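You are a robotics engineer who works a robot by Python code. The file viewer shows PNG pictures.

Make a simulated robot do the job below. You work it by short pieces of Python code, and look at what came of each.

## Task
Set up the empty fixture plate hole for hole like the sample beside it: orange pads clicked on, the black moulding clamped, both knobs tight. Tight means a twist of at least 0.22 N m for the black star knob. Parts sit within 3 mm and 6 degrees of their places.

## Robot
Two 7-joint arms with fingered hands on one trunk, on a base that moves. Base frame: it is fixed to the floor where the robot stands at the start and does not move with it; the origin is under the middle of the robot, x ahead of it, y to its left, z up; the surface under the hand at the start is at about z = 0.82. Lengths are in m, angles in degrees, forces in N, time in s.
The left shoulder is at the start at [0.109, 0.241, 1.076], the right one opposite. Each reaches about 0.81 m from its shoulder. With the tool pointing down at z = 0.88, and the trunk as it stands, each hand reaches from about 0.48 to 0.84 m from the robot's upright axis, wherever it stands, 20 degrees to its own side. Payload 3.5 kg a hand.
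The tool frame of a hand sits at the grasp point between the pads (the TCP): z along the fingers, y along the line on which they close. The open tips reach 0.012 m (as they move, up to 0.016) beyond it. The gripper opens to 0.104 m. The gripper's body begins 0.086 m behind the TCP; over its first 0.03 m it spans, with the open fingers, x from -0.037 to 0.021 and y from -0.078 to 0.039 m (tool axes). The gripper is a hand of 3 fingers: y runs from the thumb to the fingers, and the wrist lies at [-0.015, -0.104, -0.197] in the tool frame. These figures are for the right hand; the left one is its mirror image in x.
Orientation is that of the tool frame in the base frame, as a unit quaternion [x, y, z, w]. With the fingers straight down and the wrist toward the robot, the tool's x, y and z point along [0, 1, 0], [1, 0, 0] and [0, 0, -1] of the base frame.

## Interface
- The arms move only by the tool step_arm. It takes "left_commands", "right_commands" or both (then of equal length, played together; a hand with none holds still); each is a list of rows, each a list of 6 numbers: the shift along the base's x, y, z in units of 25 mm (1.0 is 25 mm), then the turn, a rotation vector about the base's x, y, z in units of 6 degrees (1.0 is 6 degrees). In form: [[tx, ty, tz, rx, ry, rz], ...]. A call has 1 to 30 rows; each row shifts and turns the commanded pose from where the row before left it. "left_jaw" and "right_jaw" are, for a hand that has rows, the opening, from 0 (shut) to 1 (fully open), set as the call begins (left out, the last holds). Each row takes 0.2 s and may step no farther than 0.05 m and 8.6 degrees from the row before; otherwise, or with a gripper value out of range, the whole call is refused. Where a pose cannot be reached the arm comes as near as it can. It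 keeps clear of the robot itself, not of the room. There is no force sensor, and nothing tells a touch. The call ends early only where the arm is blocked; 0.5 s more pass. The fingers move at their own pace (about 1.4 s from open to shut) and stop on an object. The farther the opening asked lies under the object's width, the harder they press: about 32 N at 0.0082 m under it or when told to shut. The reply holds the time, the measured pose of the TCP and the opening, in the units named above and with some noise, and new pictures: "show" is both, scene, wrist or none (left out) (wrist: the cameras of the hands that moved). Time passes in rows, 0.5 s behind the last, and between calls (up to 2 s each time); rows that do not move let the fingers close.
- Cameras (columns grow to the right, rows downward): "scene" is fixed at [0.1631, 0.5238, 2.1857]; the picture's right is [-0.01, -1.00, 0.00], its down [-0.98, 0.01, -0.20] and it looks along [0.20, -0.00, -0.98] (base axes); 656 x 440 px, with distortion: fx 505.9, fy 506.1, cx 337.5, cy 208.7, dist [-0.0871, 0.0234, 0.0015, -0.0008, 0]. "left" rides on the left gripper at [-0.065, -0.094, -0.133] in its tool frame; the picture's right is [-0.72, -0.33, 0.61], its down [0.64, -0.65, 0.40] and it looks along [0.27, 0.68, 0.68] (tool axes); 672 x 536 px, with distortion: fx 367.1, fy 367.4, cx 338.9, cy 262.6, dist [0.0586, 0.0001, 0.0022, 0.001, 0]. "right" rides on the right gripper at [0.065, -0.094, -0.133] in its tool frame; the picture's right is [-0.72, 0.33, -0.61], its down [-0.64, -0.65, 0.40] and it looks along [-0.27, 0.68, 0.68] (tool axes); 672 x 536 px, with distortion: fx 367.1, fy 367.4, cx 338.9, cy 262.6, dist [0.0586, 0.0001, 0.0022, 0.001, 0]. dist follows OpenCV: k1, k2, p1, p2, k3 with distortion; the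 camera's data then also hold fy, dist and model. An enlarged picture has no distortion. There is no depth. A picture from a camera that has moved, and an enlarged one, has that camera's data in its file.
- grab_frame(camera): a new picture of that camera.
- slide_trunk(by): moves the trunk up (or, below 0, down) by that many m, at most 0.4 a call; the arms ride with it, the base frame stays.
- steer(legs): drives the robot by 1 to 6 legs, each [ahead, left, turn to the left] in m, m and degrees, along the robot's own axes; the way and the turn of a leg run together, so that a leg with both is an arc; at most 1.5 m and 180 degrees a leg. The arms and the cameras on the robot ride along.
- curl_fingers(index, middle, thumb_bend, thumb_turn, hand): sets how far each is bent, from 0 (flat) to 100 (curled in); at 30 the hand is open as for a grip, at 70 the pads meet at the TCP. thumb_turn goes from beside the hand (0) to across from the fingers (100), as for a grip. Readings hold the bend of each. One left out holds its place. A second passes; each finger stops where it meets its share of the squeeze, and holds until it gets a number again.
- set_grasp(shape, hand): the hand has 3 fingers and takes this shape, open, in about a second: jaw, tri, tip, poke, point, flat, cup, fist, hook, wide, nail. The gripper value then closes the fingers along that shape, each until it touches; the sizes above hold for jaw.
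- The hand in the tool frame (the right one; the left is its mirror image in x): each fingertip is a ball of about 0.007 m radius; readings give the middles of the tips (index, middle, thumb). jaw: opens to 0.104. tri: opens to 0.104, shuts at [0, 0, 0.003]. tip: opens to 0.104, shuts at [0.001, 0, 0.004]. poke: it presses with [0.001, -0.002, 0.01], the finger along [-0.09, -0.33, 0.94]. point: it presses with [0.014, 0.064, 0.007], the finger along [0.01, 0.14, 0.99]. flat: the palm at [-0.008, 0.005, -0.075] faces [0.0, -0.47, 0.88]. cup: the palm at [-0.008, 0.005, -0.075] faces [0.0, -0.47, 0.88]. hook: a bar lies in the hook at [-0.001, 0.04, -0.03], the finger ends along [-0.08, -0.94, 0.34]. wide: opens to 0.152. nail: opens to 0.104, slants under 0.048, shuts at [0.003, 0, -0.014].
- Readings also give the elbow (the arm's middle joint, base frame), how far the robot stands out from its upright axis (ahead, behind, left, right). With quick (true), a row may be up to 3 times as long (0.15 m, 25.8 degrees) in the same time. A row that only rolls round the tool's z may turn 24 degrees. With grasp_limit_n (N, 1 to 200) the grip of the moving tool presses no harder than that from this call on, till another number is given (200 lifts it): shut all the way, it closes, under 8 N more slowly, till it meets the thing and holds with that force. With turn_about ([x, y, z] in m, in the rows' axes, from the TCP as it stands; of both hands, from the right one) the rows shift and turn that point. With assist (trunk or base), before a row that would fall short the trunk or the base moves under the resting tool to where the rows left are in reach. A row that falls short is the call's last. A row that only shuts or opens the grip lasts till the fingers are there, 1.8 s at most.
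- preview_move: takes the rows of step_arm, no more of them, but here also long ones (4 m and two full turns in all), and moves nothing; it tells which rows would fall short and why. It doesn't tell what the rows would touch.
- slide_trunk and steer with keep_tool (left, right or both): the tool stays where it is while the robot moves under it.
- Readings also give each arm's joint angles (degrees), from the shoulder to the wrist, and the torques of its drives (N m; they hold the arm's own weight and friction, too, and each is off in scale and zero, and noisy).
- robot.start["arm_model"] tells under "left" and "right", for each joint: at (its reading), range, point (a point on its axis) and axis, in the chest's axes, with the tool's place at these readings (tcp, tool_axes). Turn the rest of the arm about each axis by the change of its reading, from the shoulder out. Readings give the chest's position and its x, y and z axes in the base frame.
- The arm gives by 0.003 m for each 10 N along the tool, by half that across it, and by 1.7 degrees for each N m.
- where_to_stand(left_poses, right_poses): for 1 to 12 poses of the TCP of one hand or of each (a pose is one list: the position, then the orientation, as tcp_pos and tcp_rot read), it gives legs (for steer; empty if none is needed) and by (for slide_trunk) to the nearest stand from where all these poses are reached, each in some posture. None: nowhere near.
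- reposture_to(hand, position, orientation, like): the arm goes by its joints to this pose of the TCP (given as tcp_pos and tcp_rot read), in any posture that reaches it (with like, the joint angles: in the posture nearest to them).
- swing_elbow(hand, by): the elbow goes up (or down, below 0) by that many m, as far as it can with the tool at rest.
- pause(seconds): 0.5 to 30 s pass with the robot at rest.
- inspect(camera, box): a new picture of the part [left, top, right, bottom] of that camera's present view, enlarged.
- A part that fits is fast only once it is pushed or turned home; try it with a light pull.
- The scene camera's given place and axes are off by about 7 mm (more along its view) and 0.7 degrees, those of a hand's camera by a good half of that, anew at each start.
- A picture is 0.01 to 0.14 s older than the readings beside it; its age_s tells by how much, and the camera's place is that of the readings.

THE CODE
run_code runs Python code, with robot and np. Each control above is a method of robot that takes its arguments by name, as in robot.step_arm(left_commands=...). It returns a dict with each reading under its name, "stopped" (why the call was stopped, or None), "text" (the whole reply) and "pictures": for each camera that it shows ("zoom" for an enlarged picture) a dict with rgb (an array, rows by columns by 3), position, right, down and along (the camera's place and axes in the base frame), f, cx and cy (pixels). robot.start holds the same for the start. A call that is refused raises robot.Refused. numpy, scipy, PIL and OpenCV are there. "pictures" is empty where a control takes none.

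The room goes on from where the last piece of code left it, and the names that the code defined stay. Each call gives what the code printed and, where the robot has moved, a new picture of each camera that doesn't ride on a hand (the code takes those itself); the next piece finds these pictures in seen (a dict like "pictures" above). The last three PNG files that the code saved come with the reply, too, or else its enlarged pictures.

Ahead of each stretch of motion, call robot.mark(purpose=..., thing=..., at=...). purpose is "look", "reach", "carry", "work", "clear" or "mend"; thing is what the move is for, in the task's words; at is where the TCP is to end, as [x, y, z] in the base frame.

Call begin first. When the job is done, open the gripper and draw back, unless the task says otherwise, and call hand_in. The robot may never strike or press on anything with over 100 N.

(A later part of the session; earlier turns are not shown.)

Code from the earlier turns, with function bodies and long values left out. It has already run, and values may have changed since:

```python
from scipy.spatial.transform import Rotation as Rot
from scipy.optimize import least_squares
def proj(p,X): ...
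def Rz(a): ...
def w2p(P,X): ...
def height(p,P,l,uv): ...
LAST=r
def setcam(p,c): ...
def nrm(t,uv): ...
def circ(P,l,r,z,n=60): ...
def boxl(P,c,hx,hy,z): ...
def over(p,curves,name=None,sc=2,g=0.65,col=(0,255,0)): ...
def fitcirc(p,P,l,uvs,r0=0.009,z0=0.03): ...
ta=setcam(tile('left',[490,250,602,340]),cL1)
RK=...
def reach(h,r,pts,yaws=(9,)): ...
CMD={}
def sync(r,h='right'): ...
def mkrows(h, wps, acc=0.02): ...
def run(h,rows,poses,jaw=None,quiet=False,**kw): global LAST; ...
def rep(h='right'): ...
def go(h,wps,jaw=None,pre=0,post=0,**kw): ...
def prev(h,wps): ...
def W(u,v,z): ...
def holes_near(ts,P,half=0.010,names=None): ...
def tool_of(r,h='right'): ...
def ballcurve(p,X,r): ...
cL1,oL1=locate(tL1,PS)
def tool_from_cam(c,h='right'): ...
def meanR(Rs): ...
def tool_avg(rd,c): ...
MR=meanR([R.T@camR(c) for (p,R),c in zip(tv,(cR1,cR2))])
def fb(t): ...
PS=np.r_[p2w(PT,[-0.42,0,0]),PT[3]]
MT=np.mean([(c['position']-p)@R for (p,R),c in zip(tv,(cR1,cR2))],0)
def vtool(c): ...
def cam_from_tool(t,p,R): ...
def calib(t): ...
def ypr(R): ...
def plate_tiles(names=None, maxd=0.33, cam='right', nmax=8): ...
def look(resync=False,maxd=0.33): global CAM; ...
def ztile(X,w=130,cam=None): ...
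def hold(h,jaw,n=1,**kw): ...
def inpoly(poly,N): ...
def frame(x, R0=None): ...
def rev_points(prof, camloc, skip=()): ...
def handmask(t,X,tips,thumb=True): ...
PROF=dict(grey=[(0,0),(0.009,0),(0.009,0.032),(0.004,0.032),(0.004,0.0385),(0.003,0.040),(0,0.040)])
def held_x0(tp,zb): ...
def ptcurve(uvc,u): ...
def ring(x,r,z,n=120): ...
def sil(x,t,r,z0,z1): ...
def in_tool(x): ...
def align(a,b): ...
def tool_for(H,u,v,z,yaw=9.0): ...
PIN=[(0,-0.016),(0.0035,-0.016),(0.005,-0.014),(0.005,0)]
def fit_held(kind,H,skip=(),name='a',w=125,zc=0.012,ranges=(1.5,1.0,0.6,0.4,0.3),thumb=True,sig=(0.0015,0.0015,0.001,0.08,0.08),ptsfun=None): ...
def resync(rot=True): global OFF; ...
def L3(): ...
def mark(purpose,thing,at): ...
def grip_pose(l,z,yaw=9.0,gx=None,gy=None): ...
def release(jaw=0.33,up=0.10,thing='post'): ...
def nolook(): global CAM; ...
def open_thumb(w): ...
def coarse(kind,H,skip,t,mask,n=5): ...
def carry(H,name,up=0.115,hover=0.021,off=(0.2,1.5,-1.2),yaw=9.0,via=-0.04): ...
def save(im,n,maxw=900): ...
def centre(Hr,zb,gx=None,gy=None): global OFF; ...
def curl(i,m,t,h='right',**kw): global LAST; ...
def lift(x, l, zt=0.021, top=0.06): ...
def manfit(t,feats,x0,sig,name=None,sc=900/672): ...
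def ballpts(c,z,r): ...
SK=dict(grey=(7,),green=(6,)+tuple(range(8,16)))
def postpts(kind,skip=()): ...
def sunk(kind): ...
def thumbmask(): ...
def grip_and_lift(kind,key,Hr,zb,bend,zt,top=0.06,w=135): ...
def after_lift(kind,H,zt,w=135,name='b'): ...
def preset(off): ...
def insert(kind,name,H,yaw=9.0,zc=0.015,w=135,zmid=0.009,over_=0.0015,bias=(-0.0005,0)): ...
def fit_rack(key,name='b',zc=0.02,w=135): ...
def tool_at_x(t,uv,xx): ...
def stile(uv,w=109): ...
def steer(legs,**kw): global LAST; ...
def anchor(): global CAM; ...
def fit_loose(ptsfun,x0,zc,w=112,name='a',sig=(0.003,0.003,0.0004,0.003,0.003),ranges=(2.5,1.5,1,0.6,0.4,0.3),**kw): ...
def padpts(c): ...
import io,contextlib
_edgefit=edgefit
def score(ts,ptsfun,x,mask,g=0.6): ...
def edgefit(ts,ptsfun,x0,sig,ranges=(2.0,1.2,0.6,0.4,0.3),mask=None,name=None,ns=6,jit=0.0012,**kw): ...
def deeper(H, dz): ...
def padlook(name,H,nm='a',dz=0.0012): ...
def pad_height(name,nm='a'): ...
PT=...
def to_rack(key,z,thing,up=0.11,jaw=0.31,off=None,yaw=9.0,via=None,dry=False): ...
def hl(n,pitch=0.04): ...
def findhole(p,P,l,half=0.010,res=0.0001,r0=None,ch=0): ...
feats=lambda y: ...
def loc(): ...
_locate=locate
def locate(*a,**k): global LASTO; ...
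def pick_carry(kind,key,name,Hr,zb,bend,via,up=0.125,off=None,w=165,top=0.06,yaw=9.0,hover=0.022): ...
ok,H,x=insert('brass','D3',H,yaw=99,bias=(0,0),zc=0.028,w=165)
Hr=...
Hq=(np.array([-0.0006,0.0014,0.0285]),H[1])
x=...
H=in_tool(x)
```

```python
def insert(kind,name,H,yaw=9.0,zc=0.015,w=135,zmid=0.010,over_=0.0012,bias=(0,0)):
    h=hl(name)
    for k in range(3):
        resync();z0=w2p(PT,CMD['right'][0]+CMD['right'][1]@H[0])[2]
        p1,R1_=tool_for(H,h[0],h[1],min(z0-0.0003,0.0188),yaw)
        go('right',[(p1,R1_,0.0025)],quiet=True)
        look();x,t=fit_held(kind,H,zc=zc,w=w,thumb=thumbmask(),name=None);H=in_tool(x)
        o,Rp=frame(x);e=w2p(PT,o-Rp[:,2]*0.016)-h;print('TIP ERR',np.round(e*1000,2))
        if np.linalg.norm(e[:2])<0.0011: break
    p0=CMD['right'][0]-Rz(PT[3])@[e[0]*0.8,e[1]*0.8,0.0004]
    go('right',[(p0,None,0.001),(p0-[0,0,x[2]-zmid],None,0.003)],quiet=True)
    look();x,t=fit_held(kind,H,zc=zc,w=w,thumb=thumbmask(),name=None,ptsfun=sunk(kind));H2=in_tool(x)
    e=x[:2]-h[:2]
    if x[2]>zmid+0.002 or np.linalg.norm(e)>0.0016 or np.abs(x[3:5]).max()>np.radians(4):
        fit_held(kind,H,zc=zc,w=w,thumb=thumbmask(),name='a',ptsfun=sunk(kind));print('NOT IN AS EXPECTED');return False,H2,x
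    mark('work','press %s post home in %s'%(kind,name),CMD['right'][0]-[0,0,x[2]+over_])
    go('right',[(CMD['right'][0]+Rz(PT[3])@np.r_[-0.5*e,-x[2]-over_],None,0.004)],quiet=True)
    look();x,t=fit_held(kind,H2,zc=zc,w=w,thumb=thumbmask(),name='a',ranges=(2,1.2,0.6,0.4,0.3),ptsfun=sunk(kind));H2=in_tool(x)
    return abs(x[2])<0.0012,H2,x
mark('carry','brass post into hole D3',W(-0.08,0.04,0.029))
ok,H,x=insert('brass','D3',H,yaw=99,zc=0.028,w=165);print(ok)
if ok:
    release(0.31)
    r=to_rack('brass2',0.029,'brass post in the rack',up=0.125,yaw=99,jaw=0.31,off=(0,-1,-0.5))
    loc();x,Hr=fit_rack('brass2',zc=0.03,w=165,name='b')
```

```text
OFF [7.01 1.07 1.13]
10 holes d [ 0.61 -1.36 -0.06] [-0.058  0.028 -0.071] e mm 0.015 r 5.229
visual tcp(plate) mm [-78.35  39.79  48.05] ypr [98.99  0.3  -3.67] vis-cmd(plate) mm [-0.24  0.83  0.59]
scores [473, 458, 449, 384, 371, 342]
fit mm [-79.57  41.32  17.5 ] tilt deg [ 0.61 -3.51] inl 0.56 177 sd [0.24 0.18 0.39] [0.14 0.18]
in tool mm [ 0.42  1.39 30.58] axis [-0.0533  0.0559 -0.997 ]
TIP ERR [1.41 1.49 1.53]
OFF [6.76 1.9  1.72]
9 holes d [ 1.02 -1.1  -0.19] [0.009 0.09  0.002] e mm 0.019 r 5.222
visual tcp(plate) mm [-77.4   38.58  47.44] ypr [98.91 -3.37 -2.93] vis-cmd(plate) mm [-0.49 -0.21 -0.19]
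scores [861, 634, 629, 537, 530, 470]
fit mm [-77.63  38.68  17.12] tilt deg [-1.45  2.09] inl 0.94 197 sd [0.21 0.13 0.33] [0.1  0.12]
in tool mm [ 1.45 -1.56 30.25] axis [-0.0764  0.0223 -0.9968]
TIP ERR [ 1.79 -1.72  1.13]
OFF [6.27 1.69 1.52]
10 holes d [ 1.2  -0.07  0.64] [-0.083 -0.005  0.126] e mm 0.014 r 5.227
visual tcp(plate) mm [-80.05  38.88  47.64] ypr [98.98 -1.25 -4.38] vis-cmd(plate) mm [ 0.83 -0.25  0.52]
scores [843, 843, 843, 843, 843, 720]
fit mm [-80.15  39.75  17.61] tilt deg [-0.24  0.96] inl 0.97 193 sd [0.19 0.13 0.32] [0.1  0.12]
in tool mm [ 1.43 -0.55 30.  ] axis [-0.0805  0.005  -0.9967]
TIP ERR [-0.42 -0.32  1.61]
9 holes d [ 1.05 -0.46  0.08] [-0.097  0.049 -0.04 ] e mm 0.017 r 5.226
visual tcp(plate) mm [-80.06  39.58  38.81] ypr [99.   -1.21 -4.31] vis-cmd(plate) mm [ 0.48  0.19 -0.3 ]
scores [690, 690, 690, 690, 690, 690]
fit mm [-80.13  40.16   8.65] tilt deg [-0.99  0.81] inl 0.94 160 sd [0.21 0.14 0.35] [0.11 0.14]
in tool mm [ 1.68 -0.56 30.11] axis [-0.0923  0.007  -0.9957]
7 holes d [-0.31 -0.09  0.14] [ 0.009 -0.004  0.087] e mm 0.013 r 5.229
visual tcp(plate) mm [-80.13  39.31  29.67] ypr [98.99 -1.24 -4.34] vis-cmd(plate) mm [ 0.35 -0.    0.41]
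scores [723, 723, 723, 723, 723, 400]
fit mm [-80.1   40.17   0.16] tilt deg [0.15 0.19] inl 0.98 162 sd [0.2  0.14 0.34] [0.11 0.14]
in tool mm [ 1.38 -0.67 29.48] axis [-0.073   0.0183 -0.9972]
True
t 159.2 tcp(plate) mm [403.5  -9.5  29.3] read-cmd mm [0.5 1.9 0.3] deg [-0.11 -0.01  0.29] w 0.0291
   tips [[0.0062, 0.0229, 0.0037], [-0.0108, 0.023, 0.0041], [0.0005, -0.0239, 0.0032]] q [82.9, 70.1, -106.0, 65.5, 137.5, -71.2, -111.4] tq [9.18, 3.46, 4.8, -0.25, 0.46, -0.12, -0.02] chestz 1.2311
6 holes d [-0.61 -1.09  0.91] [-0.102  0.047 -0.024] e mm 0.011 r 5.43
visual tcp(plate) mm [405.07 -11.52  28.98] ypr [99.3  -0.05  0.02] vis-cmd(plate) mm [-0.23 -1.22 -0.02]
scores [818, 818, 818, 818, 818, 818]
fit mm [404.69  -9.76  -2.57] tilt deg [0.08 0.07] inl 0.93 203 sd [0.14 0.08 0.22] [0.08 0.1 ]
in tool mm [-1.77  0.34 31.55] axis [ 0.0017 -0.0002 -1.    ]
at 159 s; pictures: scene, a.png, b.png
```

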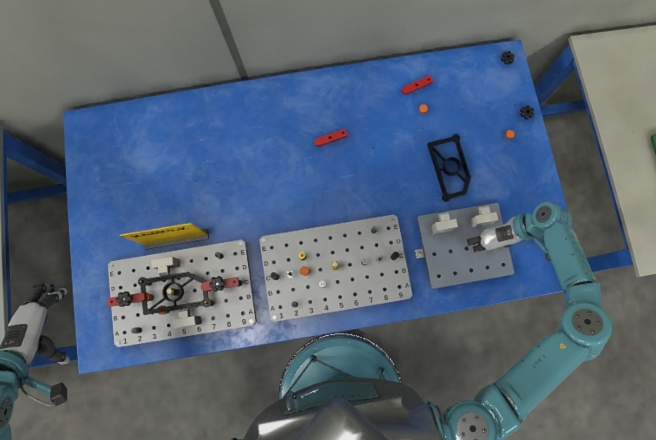

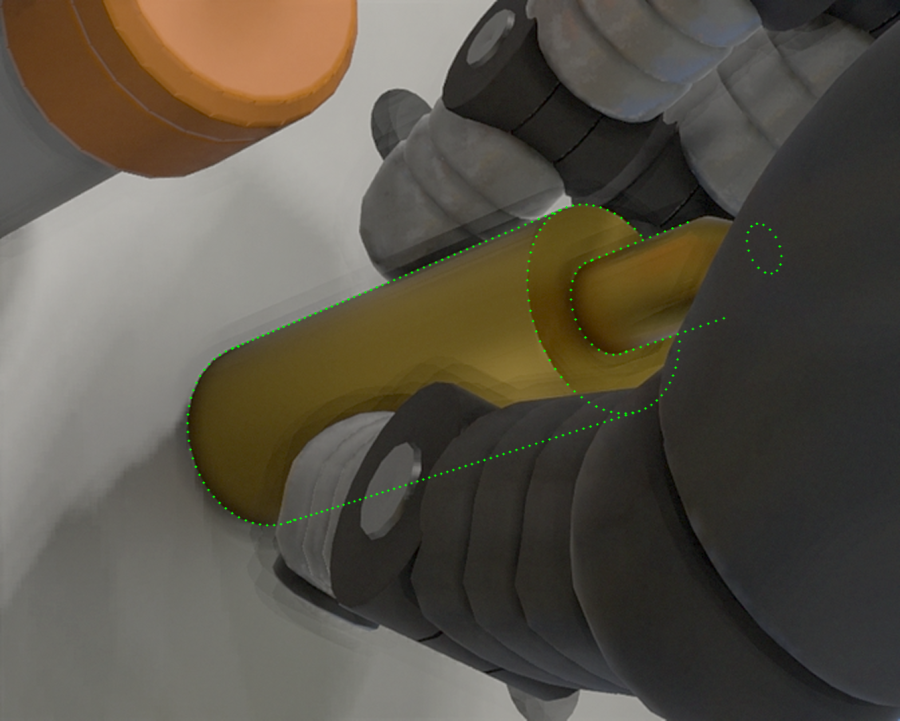

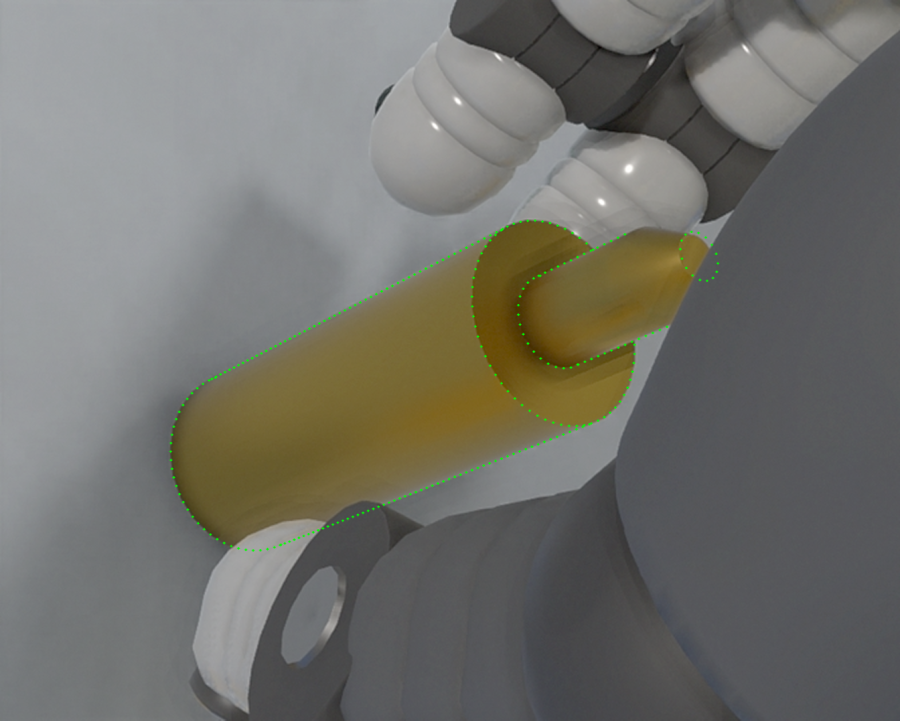

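```python
import re
_ms=edgefit
def edgefit(ts,ptsfun,x0,sig,name=None,**kw):
    global INL
    best=None
    for jit,ns in ((0.0012,kw.pop('ns',5)),(0.0025,16)):
        b=io.StringIO()
        with contextlib.redirect_stdout(b): x=_ms(ts,ptsfun,x0,sig,name=name,jit=jit,ns=ns,**kw)
        INL=float(re.search(r'inl ([0-9.]+)',b.getvalue()).group(1))
        if INL>=0.72 or ns==1: break
    print(b.getvalue().strip().split('\n')[-1]);return x
ok,H=pick_carry('brass','brass2','B7',Hr,0.031,(66.3,68.9,66.1),via=-0.035,up=0.145,off=(0,-0.5,-0.5),top=0.07,yaw=99,hover=0.0225)
```

```text
centre by [-0.04  1.47 -0.55]
t 160.8 tcp(plate) mm [404.6  -8.5  29.1] read-cmd mm [0.2 0.8 0.6] deg [-0.11 -0.01  0.29] w 0.0123
   tips [[0.0067, 0.0135, 0.0044], [-0.011, 0.0097, 0.004], [0.0001, -0.0135, 0.0024]] q [82.7, 69.6, -105.9, 64.7, 137.6, -71.3, -111.7] tq [8.87, 2.78, 4.89, -0.83, 0.6, -0.3, -0.05] chestz 1.2311
   bend [66.0, 68.0, 65.0, 100.0] None
read tcp(plate) mm [404.62  -8.81  28.31] ypr [99.17  0.01  0.01] read-cmd(plate) [-0.64  0.03 -0.14]
fit mm [404.08  -8.93  -1.55] tilt deg [-1.27 -0.83] inl 0.83 187 sd [0.18 0.11 0.31] [0.1  0.12]
in tool mm [ 0.12  0.54 29.85] axis [-0.022   0.0144 -0.9997]
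at tips [-0.4853  0.9395  2.3618]
t 162.5 tcp(plate) mm [406.2  -9.9  99.2] read-cmd mm [-0.2 -0.5  0.7] deg [-0.11 -0.12  0.18] w 0.0119
   tips [[0.0067, 0.0135, 0.0044], [-0.011, 0.0097, 0.004], [-0.0009, -0.0126, 0.0031]] q [90.7, 75.3, -101.7, 72.0, 131.8, -78.5, -102.6] tq [8.38, 1.16, 5.63, -0.47, 0.75, -0.27, -0.11] chestz 1.2311
read tcp(plate) mm [406.5  -10.33  99.  ] ypr [99.1   0.04 -0.04] read-cmd(plate) [ 0.76 -0.75  0.54]
fit mm [405.83 -10.33  69.32] tilt deg [-1.33 -0.83] inl 0.94 212 sd [0.16 0.1  0.28] [0.07 0.1 ]
in tool mm [ 0.02  0.69 29.68] axis [-0.024   0.0138 -0.9996]
at tips [-0.6407  1.0665  2.1903] [66.0, 68.0, 66.0, 100.0]
t 165.7 tcp(plate) mm [ 82.  -39.2  53.5] read-cmd mm [ 1.6 -0.6  1.3] deg [-0.2  -0.09  0.29] w 0.0115
   tips [[0.0067, 0.0135, 0.0044], [-0.011, 0.0097, 0.004], [-0.0009, -0.0126, 0.0031]] q [91.5, 53.0, -112.1, 113.8, 101.1, -35.1, -42.0] tq [10.57, 1.4, 5.82, 1.39, 0.36, 0.5, 0.01] chestz 1.2297
13 holes d [ 0.37 -0.03  0.18] [-0.057 -0.005 -0.009] e mm 0.018 r 5.227
visual tcp(plate) mm [ 82.76 -39.74  52.04] ypr [99.33 -0.59 -1.37] vis-cmd(plate) mm [ 1.66  0.95 -0.12]
fit mm [ 81.91 -38.99  22.28] tilt deg [-0.78 -0.67] inl 0.95 205 sd [0.17 0.11 0.3 ] [0.08 0.11]
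in tool mm [-0.04  0.54 29.77] axis [-0.0376  0.022  -0.999 ]
at 166 s; pictures: scene, a.png, b.png
```

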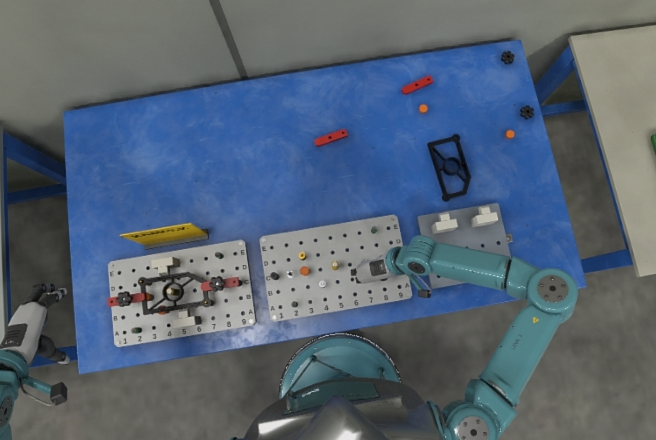

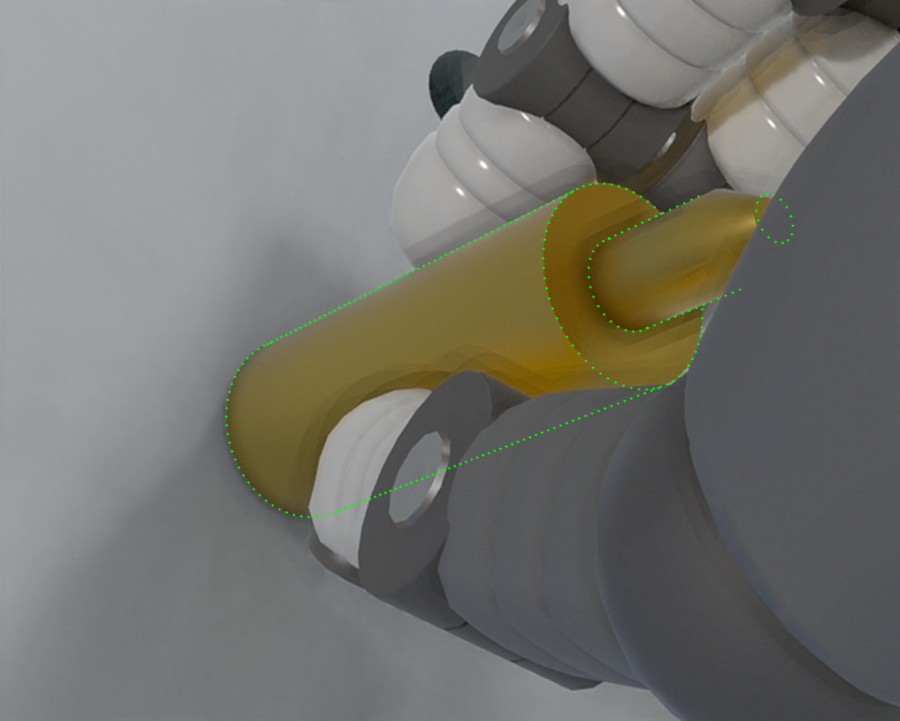

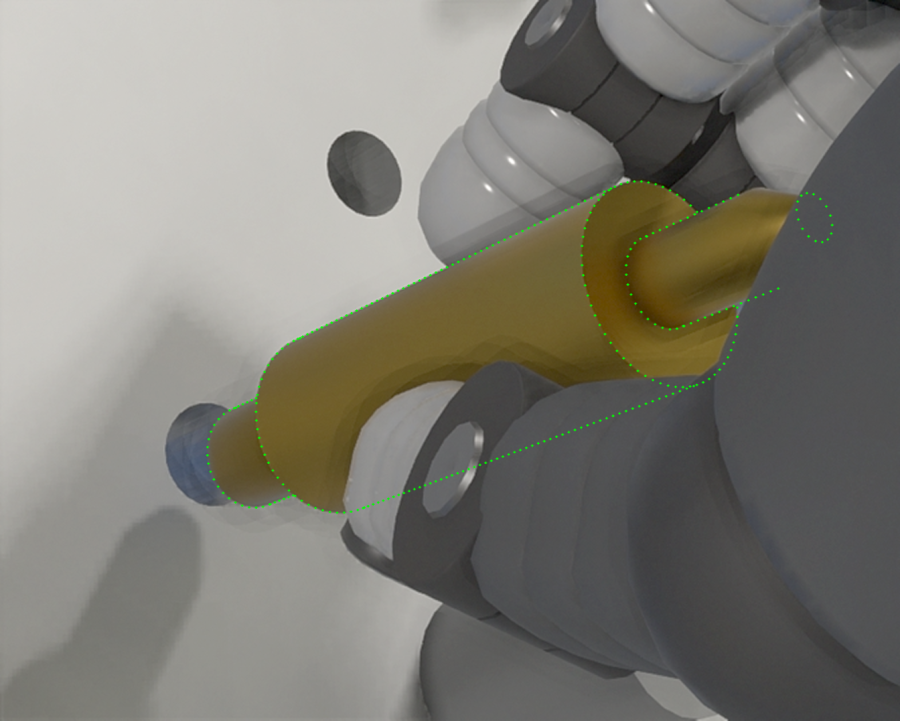

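```python
ok,H,x=insert('brass','B7',H,yaw=99,zc=0.028,w=165);print(ok)
RK['blk1']=(0.305,0.055);RK['blk2']=(0.415,0.055)
if ok:
    release(0.31)
    GX,GY=-0.0025,0.0
    l=L3();pg,Rg=grip_pose(RK['blk1'],0.048,99);g=w2p(PT,pg);mark('reach','white block in the rack',pg)
    go('right',[(W(l[0],l[1],0.085),None,0.03),(W(l[0]+0.01,l[1],0.105),Rg,0.035)],quiet=True)
    go('right',[(W(g[0]-0.02,g[1]-0.005,0.108),Rg,0.045),(W(g[0],g[1],0.085),Rg,0.03),(pg,Rg,0.02)],jaw=0.70)
    loc();t=ztile(W(0.305,0.06,0.035),w=260,cam=CAM)
    over(t,[boxl(PT,RK['blk1'],0.028,0.011,-0.002),boxl(PT,RK['blk1'],0.028,0.011,0.058),boxl(PT,(0.305,0.077),0.012,0.011,0.055)],'b',g=0.8)
```

```text
OFF [7.93 2.64 1.4 ]
13 holes d [0.26 0.08 1.06] [-0.039 -0.006 -0.066] e mm 0.013 r 5.227
visual tcp(plate) mm [ 82.1  -41.15  49.06] ypr [99.02 -1.21 -2.28] vis-cmd(plate) mm [0.91 0.02 0.53]
fit mm [ 80.91 -39.92  19.29] tilt deg [ 0.08 -0.06] inl 0.95 205 sd [0.18 0.12 0.29] [0.08 0.11]
in tool mm [-0.04  0.56 29.81] axis [-0.0384  0.0222 -0.999 ]
TIP ERR [0.93 0.1  3.29]
12 holes d [ 0.39 -1.37  0.11] [-0.046 -0.007 -0.023] e mm 0.014 r 5.229
visual tcp(plate) mm [ 79.15 -41.24  39.3 ] ypr [98.98 -1.17 -2.25] vis-cmd(plate) mm [-1.3   0.    0.46]
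fit mm [ 79.08 -40.04   9.35] tilt deg [-0.23 -2.72] inl 0.94 180 sd [0.18 0.11 0.3 ] [0.1  0.13]
in tool mm [-0.03 -0.55 29.96] axis [-0.0432  0.0679 -0.9968]
10 holes d [-0.49  0.31 -0.03] [-0.042  0.016  0.027] e mm 0.013 r 5.227
visual tcp(plate) mm [ 79.73 -40.97  29.84] ypr [99.02 -1.19 -2.3 ] vis-cmd(plate) mm [-1.18  0.26  1.55]
fit mm [ 79.61 -39.99   0.32] tilt deg [-0.55 -2.21] inl 0.9 177 sd [0.18 0.12 0.31] [0.1  0.13]
in tool mm [ 0.21 -0.49 29.53] axis [-0.0497  0.0592 -0.997 ]
True
t 172.8 tcp(plate) mm [304.5  55.1  48.6] read-cmd mm [2.5 0.9 0.6] deg [ 0.25 -0.21 -0.05] w 0.0722
   tips [[0.0062, 0.0427, 0.004], [-0.0108, 0.0431, 0.0037], [-0.0002, -0.0431, 0.0028]] q [85.6, 59.7, -102.3, 69.5, 133.1, -66.0, -95.6] tq [11.24, 1.79, 5.05, -0.35, 0.5, -0.04, -0.01] chestz 1.2291
12 holes d [-1.81  0.12  0.84] [-0.079 -0.03   0.015] e mm 0.009 r 5.3
visual tcp(plate) mm [305.12  53.49  48.65] ypr [98.95 -0.31 -0.17] vis-cmd(plate) mm [0.12 0.99 0.65]
at 173 s; pictures: scene, a.png, b.png
```

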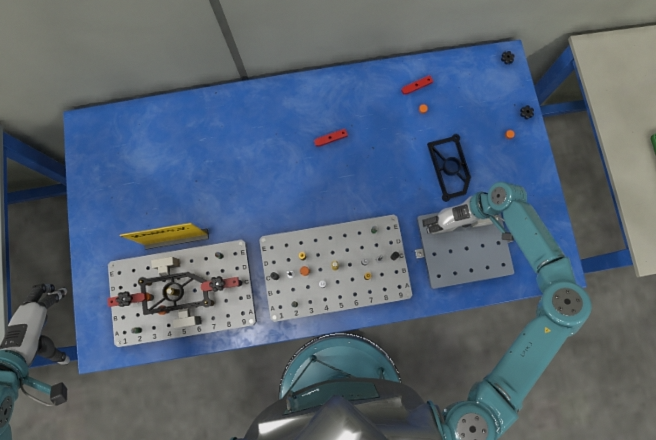

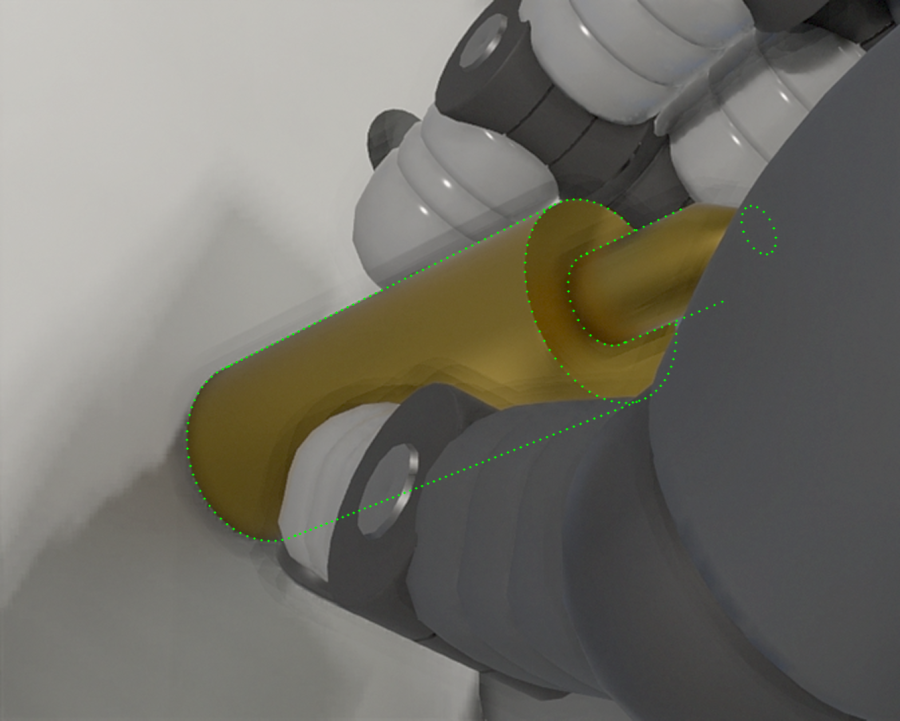

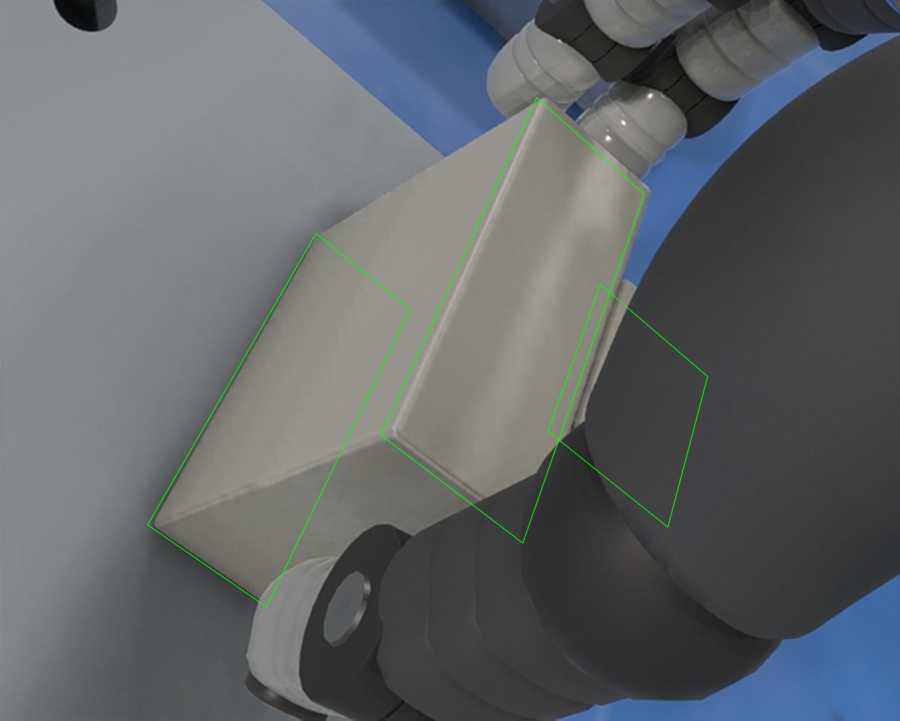

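```python
THW=np.array([nrm(t,(np.array(u)+0.5)/(900/672)-0.5) for u in [(238,690),(240,655),(253,592),(277,560),(333,548),(357,522),(385,515),(410,524),(478,490),(530,466),(544,436),(576,414),(596,348),(636,268),(716,166),(797,86),(900,25),(2000,500),(2000,2000),(300,1000)]])
THW_tip=np.array(LAST['right_fingertips'][2])
def widemask():
    a=(THW_tip-MT)@MR;b=(np.array(LAST['right_fingertips'][2])-MT)@MR
    return THW+(b[:2]/b[2]-a[:2]/a[2])*np.r_[np.ones(8),0.8,0.6,0.5,0.4,0.2,0,0,0,0,0,0,0][:,None]
def seg(a,b,step=0.001):
    a=np.array(a,float);b=np.array(b,float);L=np.linalg.norm(b-a);n=max(2,int(L/step));s=(np.arange(n)+0.5)/n
    return a+np.outer(s,b-a),np.tile((b-a)/L,(n,1))
def prism_pts(poly,z0,z1,c,shr=0.0):
    # visible edges of a convex prism (polygon counter-clockwise)
    poly=np.array(poly,float);n=len(poly);P=[];T=[]
    fv=[(c[:2]-poly[i])@np.array([(poly[(i+1)%n]-poly[i])[1],-(poly[(i+1)%n]-poly[i])[0]])>0 for i in range(n)]
    for i in range(n):
        a,b=poly[i],poly[(i+1)%n]
        E=[((*a,z1),(*b,z1))]
        if fv[i]:E.append(((*a,z0),(*b,z0)))
        if fv[i] or fv[i-1]:E.append(((*a,z0),(*a,z1)))
        for e in E: p_,t_=seg(*e);P.append(p_);T.append(t_)
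    return np.vstack(P),np.vstack(T)
BX,BY,BZ=0.0278,0.0108,0.0599
def blockpts(c,pins=True):
    P,T=prism_pts([(-BX,-BY),(BX,-BY),(BX,BY),(-BX,BY)],0.0002,BZ,c)
    if pins:
        for s in(-0.02,0.02):
            o=np.array([s,0,0]);p_,t_=rev_points(PIN+[(0,0)],c-o,(1,3));p_=p_+o
            d=c-p_;q=p_+d*(-p_[:,2]/d[:,2])[:,None];k=(np.abs(q[:,0])>0.0283)|(np.abs(q[:,1])>0.0113)
            P=np.vstack([P,p_[k]]);T=np.vstack([T,t_[k]])
    return P,T
def x_of(H):
    p,R=vtool(CAM);Rl=Rz(PT[3]).T@R@H[1];A=align(np.array([0,0,1.]),Rl[:,2]);Y=A.T@Rl
    return np.r_[w2p(PT,p+R@H[0]),Rot.from_matrix(A).as_rotvec()[:2],np.arctan2(Y[1,0],Y[0,0])]
def fit6(ptsfun,x0,sig,centres,w,mask,name='a',**kw):
    o,R=frame(x0);ts=[ztile(o+R@np.array(c),w=w,cam=CAM) for c in centres];tips=LAST['right_fingertips']
    return edgefit(ts,ptsfun,x0,sig,mask=lambda t,X:handmask(t,X,tips,mask),name=name,**kw)
nopins=lambda c:blockpts(c,False)
x=fit6(nopins,[0.305,0.055,-0.002,0,0,0],[0.002,0.002,0.0005,0.01,0.01,0.02],[(0,0,0.035)],230,widemask(),g=1.0);Hr=in_tool(x)
```

```text
fit mm [306.51  54.6    0.34] tilt deg [-0.03 -0.12  0.08] inl 0.9 305 sd [0.1  0.05 0.13] [0.04 0.09 0.04]
in tool mm [-0.96 -1.65 48.31] axis [-0.0035  0.0076 -1.    ]
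at 173 s; pictures: a.png
```

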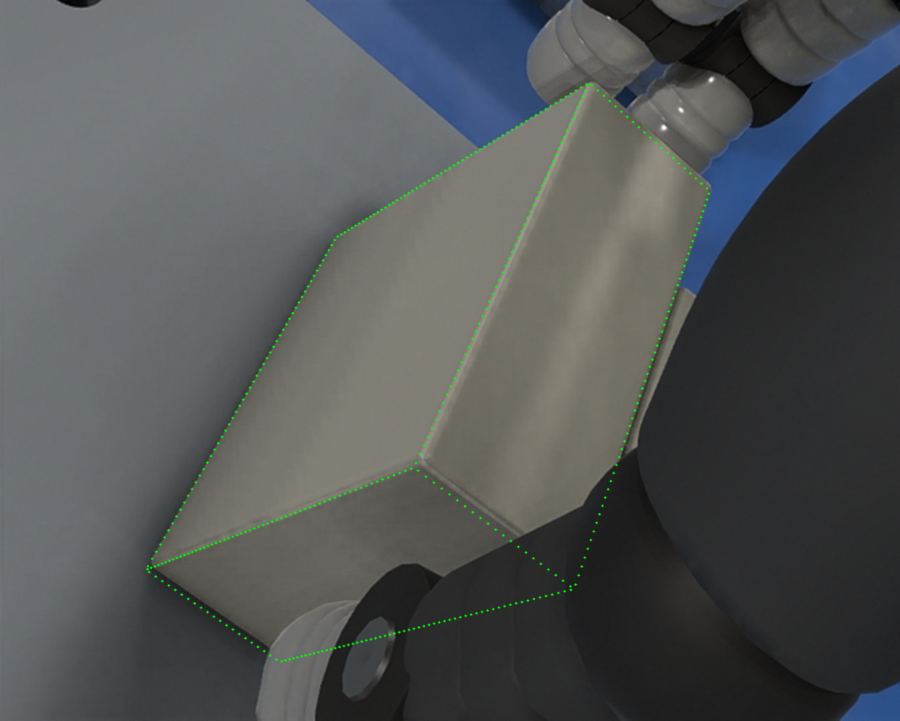

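```python
tblk=ztile(W(0.305,0.055,0.033),w=230,cam=CAM);tips=LAST['right_fingertips'];mw=widemask();mk=lambda t,X:handmask(t,X,tips,mw)
from scipy.optimize import minimize
def sc_(y):
    global BX,BY,BZ
    BX,BY,BZ=y[:3]/1000
    def pf(c):
        P,T=prism_pts([(-0.028,-0.011),(0.028,-0.011),(0.028,0.011),(-0.028,0.011)],0.0,0.06,c);return P*[BX/0.028,BY/0.011,BZ/0.06]+[0,0,0.0001],T
    return -score(tblk,pf,np.array([y[3]/1000,y[4]/1000,-0.002,0,0,np.radians(y[5])]),mk,g=1.0)
res=[minimize(sc_,[a,b,c,305,55.3,0.05],method='Nelder-Mead',options=dict(xatol=0.02,fatol=0.5,initial_simplex=np.array([a,b,c,305,55.3,0.05])+np.vstack([np.zeros(6),np.eye(6)*0.25]))) for a,b,c in((28,11,60.5),(28,11,61),(27.8,10.8,60.5),(28.2,11,60))]
for s in res: print(s.x,s.fun)
```

```text
[ 27.9195  10.9338  60.4938 304.8898  55.5554   0.412 ] -1270.7926025390625
[ 28.4738  10.908   60.5492 304.9343  55.4779   0.0209] -1271.54345703125
[ 28.1139  10.8812  60.6161 304.6879  55.5062   0.3779] -1270.140380859375
[ 28.5112  10.9024  60.5527 304.9201  55.4879   0.003 ] -1270.693115234375
at 173 s; pictures: 804_zoom.png
```

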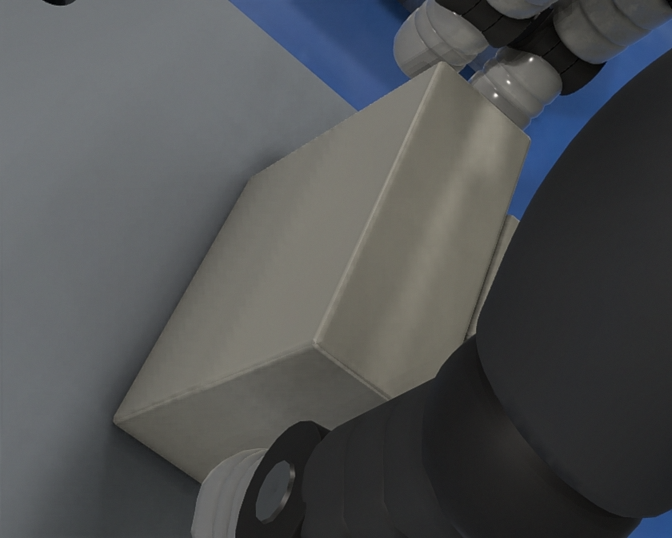

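```python
BX,BY,BZ=0.02825,0.01097,0.0606
x=fit6(nopins,[0.305,0.0553,-0.002,0,0,0],[0.002,0.002,0.002,0.01,0.01,0.02],[(0,0,0.035)],230,widemask(),g=1.0,name=None);Hr=in_tool(x)
for w_,b in((0.0722,LAST['right_bend']),): print(w_,b)
```

```text
fit mm [305.36  55.47  -2.02] tilt deg [-0.07 -0.3  -0.  ] inl 0.88 310 sd [0.12 0.05 0.15] [0.04 0.09 0.04]
in tool mm [-1.83 -0.51 50.68] axis [-0.0043  0.0108 -0.9999]
0.0722 [42.0, 42.0, 42.0, 99.0]
at 173 s; pictures: 806_zoom.png
```

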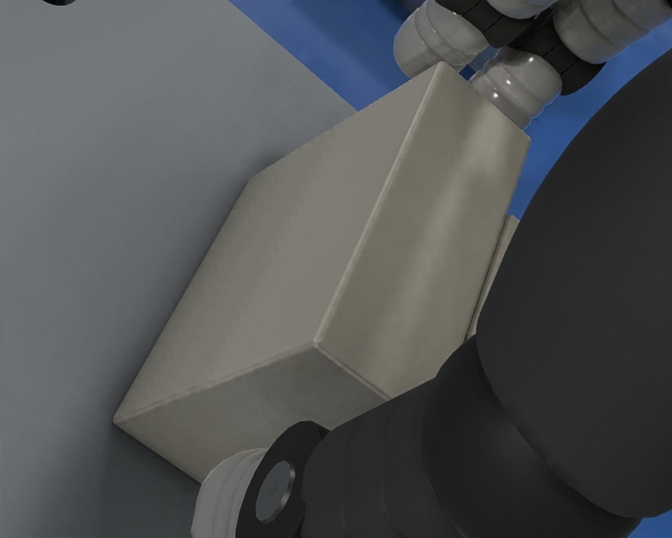

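```python
BSIG=[0.002,0.002,0.001,0.06,0.06,0.06]
def blockfit(H,pins,name='a',w=235):
    x=fit6(blockpts if pins else nopins,x_of(H),BSIG,[(0,0,0.027)],w,widemask(),g=1.0,name=name,ranges=(2.5,1.5,1,0.6,0.4,0.3));return x,in_tool(x)
def block_grip_lift(Hr,what,at):
    curl(50,50,49.8);loc();x,H=blockfit(Hr,False,'a')
    if np.abs(x[3:5]).max()>np.radians(4) or np.linalg.norm((H[0]+H[1][:,2]*0.047)[:2]-[-0.0025,0])>0.003: print('ODD');return False,H
    mark('carry',what,at)
    lean=Rz(PT[3]).T@frame(x)[1][:,2]*0.053;p0=CMD['right'][0]+Rz(PT[3])@[-lean[0],-lean[1],0]
    go('right',[(p0+[0,0,0.0005],None,0.004),(p0+[0,0,0.02],None,0.008),(p0+[0,0,0.05],None,0.025)])
    loc();x,H=blockfit(H,True,'b');print(LAST['right_bend']);return True,H
ok,H=block_grip_lift(Hr,'white block to holes A5 and A6',W(0.02,-0.0825,0.05))
```

```text
t 174.1 tcp(plate) mm [304.6  54.8  48.4] read-cmd mm [2.2 0.7 0.4] deg [ 0.25 -0.21 -0.05] w 0.0532
   tips [[0.0058, 0.0332, 0.0043], [-0.0114, 0.0343, 0.0041], [0.0015, -0.0355, 0.0027]] q [85.6, 59.8, -102.3, 69.6, 133.0, -65.9, -95.6] tq [10.57, 1.74, 5.18, -0.82, 0.63, -0.05, -0.09] chestz 1.2291
   bend [50.0, 49.0, 50.0, 99.0] None
12 holes d [-1.78  0.16  0.89] [-0.084 -0.028  0.004] e mm 0.008 r 5.297
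visual tcp(plate) mm [305.24  53.16  48.54] ypr [98.93 -0.27 -0.18] vis-cmd(plate) mm [0.24 0.66 0.54]
fit mm [305.67  55.51  -2.23] tilt deg [-0.15  0.11  0.16] inl 0.89 290 sd [0.09 0.05 0.15] [0.04 0.08 0.04]
in tool mm [-2.19 -0.67 50.78] axis [-0.0057  0.0029 -1.    ]
t 175.6 tcp(plate) mm [302.1  52.5  99. ] read-cmd mm [-0.3  2.8  1. ] deg [ 0.13 -0.22 -0.05] w 0.0536
   tips [[0.0065, 0.0351, 0.0033], [-0.0115, 0.0351, 0.0052], [0.0, -0.0329, 0.0043]] q [91.0, 63.3, -100.1, 75.2, 130.3, -70.2, -89.1] tq [10.98, 1.39, 5.83, -0.5, 0.77, -0.1, -0.14] chestz 1.2291
10 holes d [-0.92 -1.   -0.17] [ 0.023 -0.002 -0.026] e mm 0.012 r 5.33
visual tcp(plate) mm [304.04  50.78  99.18] ypr [98.94 -0.26 -0.19] vis-cmd(plate) mm [-0.86 -1.58  1.18]
fit mm [302.88  49.53  46.23] tilt deg [-5.56 -0.28 -0.49] inl 0.79 295 sd [0.13 0.06 0.17] [0.04 0.08 0.05]
in tool mm [ 1.43  0.91 52.95] axis [-0.1001  0.0096 -0.9949]
[48.0, 48.0, 55.0, 100.0]
at 176 s; pictures: scene, a.png, b.png
```

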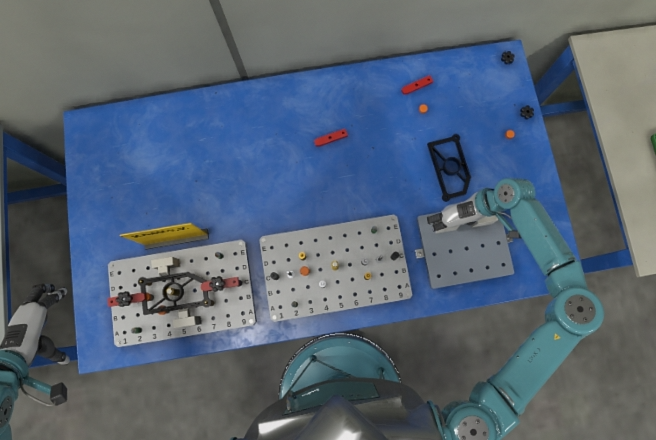

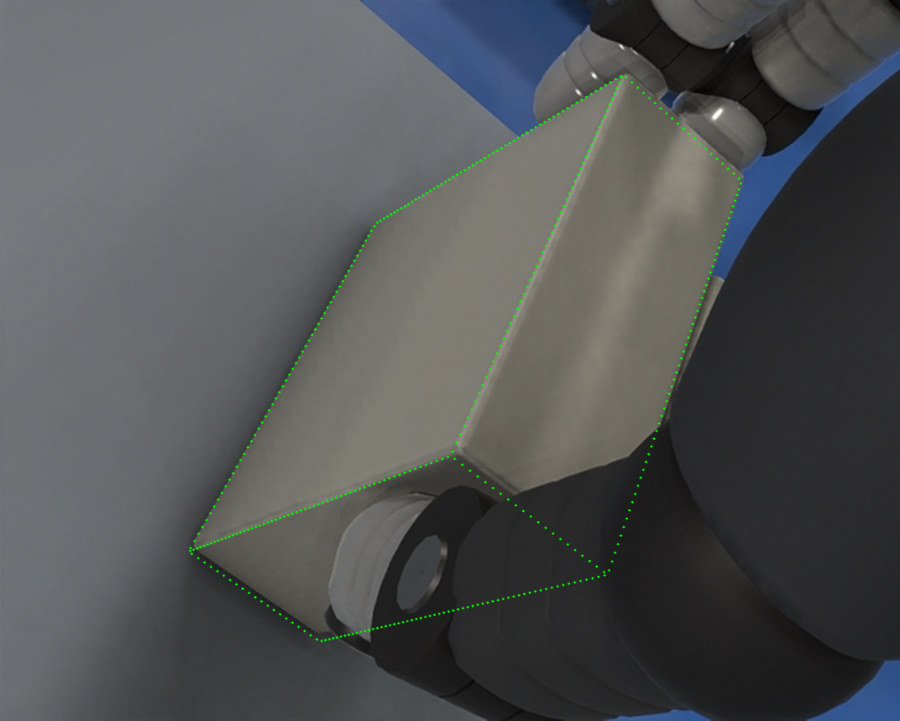

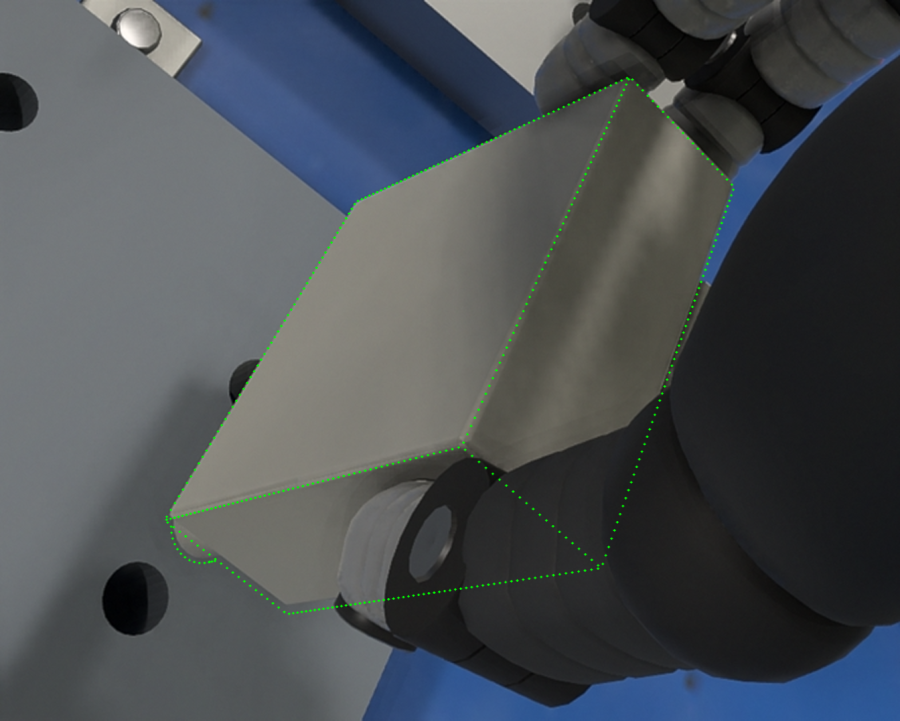

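```python
def prism_pts(poly,z0,z1,c,inner=True):
    poly=np.array(poly,float);n=len(poly);P=[];T=[]
    fv=[(c[:2]-poly[i])@np.array([(poly[(i+1)%n]-poly[i])[1],-(poly[(i+1)%n]-poly[i])[0]])>0 for i in range(n)]
    for i in range(n):
        a,b=poly[i],poly[(i+1)%n];E=[]
        if inner or not fv[i]:E.append(((*a,z1),(*b,z1)))
        if fv[i]:E.append(((*a,z0),(*b,z0)))
        if (fv[i]!=fv[i-1]) or (inner and fv[i]):E.append(((*a,z0),(*a,z1)))
        for e in E: p_,t_=seg(*e);P.append(p_);T.append(t_)
    return np.vstack(P),np.vstack(T)
def blockpts(c,pins=True):
    P,T=prism_pts([(-BX,-BY),(BX,-BY),(BX,BY),(-BX,BY)],0.0002,BZ,c,inner=False)
    k=~((P[:,1]>BY-1e-5)&(np.abs(P[:,0])<0.014)&(P[:,2]>0.03));P,T=P[k],T[k]
    if pins:
        for s in(-0.02,0.02):
            o=np.array([s,0,0]);p_,t_=rev_points(PIN+[(0,0)],c-o,(1,3));p_=p_+o
            d=c-p_;q=p_+d*(-p_[:,2]/d[:,2])[:,None];k=(np.abs(q[:,0])>0.0283)|(np.abs(q[:,1])>0.0113)
            P=np.vstack([P,p_[k]]);T=np.vstack([T,t_[k]])
    return P,T
xb=x_of(H);o,R=frame(xb);tB=ztile(o+R@[0,0,0.027],w=235,cam=CAM);tipsB=LAST['right_fingertips'];mwB=widemask();mkB=lambda t,X:handmask(t,X,tipsB,mwB)
mkA=lambda t,X:handmask(t,X,[None,None,THW_tip],THW)
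for BX in (0.0272,0.0277,0.0282):
  for BY in (0.0105,0.0108,0.011):
    for BZ in (0.0598,0.0606):
        with contextlib.redirect_stdout(io.StringIO()):
            xa=_edgefit(tblk,nopins,[0.305,0.0553,-0.002,0,0,0],[0.002,0.002,0.0001,0.0005,0.0005,0.01],ranges=(1.5,1,0.6,0.4,0.3),mask=mkA,g=1.0)
            x2=_edgefit(tB,blockpts,xb,[0.003,0.003,0.003,0.1,0.1,0.1],ranges=(2,1.5,1,0.6,0.4,0.3),mask=mkB,g=1.0)
        print(BX,BY,BZ,round(score(tblk,nopins,xa,mkA,1.0)),round(score(tB,blockpts,x2,mkB,1.0)),np.round(xa[:3]*1000,2),np.round(np.degrees(xa[5]),2),np.round(x2[:3]*1000,2),np.round(np.degrees(x2[3:]),2))
```

```text
0.0272 0.0105 0.0598 564 807 [305.46  54.79  -1.98] 0.79 [304.45  48.01  49.95] [-5.4  -0.15 -0.45]
0.0272 0.0105 0.0606 570 815 [305.46  54.8   -1.98] 0.81 [303.96  48.3   49.03] [-4.95  0.66 -0.23]
0.0272 0.0108 0.0598 565 761 [305.44  55.1   -1.97] 0.81 [304.45  48.31  49.96] [-5.38 -0.05 -0.42]
0.0272 0.0108 0.0606 652 767 [303.37  55.48  -1.95] -0.56 [304.    48.58  49.09] [-4.93  0.74 -0.2 ]
0.0272 0.011 0.0598 572 740 [305.44  55.3   -1.96] 0.81 [304.46  48.5   49.93] [-5.4  -0.11 -0.43]
0.0272 0.011 0.0606 653 751 [304.35  55.49  -1.93] 0.07 [304.02  48.78  49.09] [-4.94  0.73 -0.18]
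0.0277 0.0105 0.0598 635 811 [305.    54.98  -1.98] 0.16 [303.36  48.51  48.05] [-5.98 -1.01 -0.81]
0.0277 0.0105 0.0606 658 836 [305.01  54.97  -1.92] 0.15 [302.92  48.8   47.17] [-5.52 -0.2  -0.53]
0.0277 0.0108 0.0598 638 803 [305.    55.28  -1.96] 0.15 [303.27  48.91  47.72] [-5.82 -0.9  -0.73]
0.0277 0.0108 0.0606 685 834 [305.01  55.26  -1.91] 0.13 [302.75  49.21  46.75] [-5.41 -0.16 -0.47]
0.0277 0.011 0.0598 666 800 [305.    55.48  -1.97] 0.16 [303.27  49.11  47.72] [-5.78 -0.81 -0.73]
0.0277 0.011 0.0606 713 804 [305.02  55.45  -1.88] 0.13 [302.9   49.34  46.98] [-5.5  -0.32 -0.53]
0.0282 0.0105 0.0598 640 797 [304.52  55.14  -1.99] -0.43 [302.4   49.    46.22] [-6.47 -1.9  -1.12]
0.0282 0.0105 0.0606 714 819 [304.51  55.13  -1.92] -0.48 [301.94  49.3   45.3 ] [-6.03 -1.12 -0.83]
0.0282 0.0108 0.0598 660 827 [304.52  55.45  -1.98] -0.41 [302.39  49.25  46.32] [-6.62 -2.13 -1.24]
0.0282 0.0108 0.0606 741 862 [304.52  55.43  -1.88] -0.47 [301.84  49.59  45.31] [-6.07 -0.96 -0.84]
0.0282 0.011 0.0598 690 838 [304.53  55.65  -1.96] -0.41 [302.14  49.62  45.76] [-6.36 -1.7  -1.07]
0.0282 0.011 0.0606 746 858 [304.52  55.65  -2.  ] -0.41 [301.61  49.95  44.71] [-5.95 -1.01 -0.81]
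at 176 s; pictures: 824_zoom.png
```

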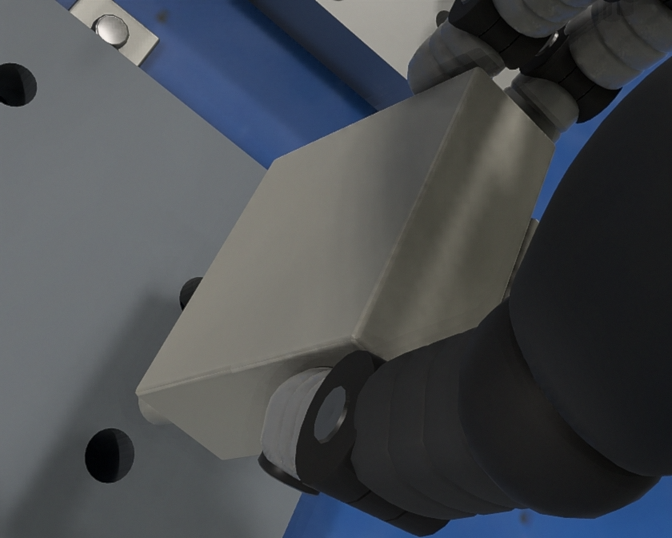

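```python
for l,uv in (((-0.008,-0.069,0),(781,778)),((0.048,-0.069,0),(1224,482)),((-0.008,-0.091,0),(924,918))): print(height(ta,PS,l,(np.array(uv)+0.5)/2-0.5) if False else height(setcam(ta,cL1),PS,l,(np.array(uv)+0.5)/2-0.5))
cA={(-1,-1,0):(247,180),(1,-1,0):(113,421),(-1,-1,1):(441,61),(-1,1,1):(531,137),(1,-1,1):(318,344)}
cB={(-1,-1,0):(273,160),(1,-1,0):(136,392),(1,1,0):(223,460),(-1,-1,1):(476,67),(-1,1,1):(554,147),(1,-1,1):(356,338)}
def F(y):
    r=[]
    for t,cs,x in((tblk,cA,[y[4],y[5],-0.002,0,0,y[6]]),(tB,cB,y[7:])):
        o,R=frame(np.array(x))
        for k,uv in cs.items(): r+=list(proj(t,o+R@[k[0]*y[0],k[1]*y[1],y[2] if k[2] else y[3]])-uv)
    return np.r_[r,(y[3]-0.0003)/0.0005,y[6]/0.005]
s=least_squares(F,np.r_[0.0277,0.0108,0.06,0.0003,0.305,0.055,0,xb],x_scale=0.001)
print(s.x[:6]*1000,np.degrees(s.x[6]),s.x[7:10]*1000,np.degrees(s.x[10:]),np.round(s.fun,1))
o,R=frame(s.x[7:]);im=[]
for c in ((0.028,0,-0.004),(-0.028,0,0.06)):
    t=ztile(o+R@np.array(c),w=112,cam=CAM);P,T=blockpts((t['position']-o)@R)
    cs=[o+np.array([[a*s.x[0],b*s.x[1],z] for a,b in((1,1),(1,-1),(-1,-1),(-1,1),(1,1))])@R.T for z in(s.x[2],s.x[3])]
    a=np.linspace(0,6.3,50);cs.append(o+np.c_[0.02+0.005*np.cos(a),0.005*np.sin(a),0*a-0.014]@R.T)
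    im.append(over(t,cs,sc=1,g=0.8))
save(np.hstack(im),'a',1400)
```

```text
(np.float64(0.0595), array([-2.2,  1.6]))
(np.float64(0.0594), array([ 0.7, -0.3]))
(np.float64(0.0619), array([-5.6,  3.9]))
[ 27.3919  10.6212  61.9568   0.3    305.1492  55.1657] 0.6760223797630753 [301.9809  49.7169  44.8019] [-5.046   0.3756  0.0929] [ 1.3 -1.4 -0.5  0.6  0.6 -0.6 -0.7  1.8 -0.5 -0.5 -0.8  1.4 -0.7  0.5  0.7 -1.5  1.2  0.3  0.2 -0.8 -0.5  0.1  0.   2.4]
at 176 s; pictures: a.png
```

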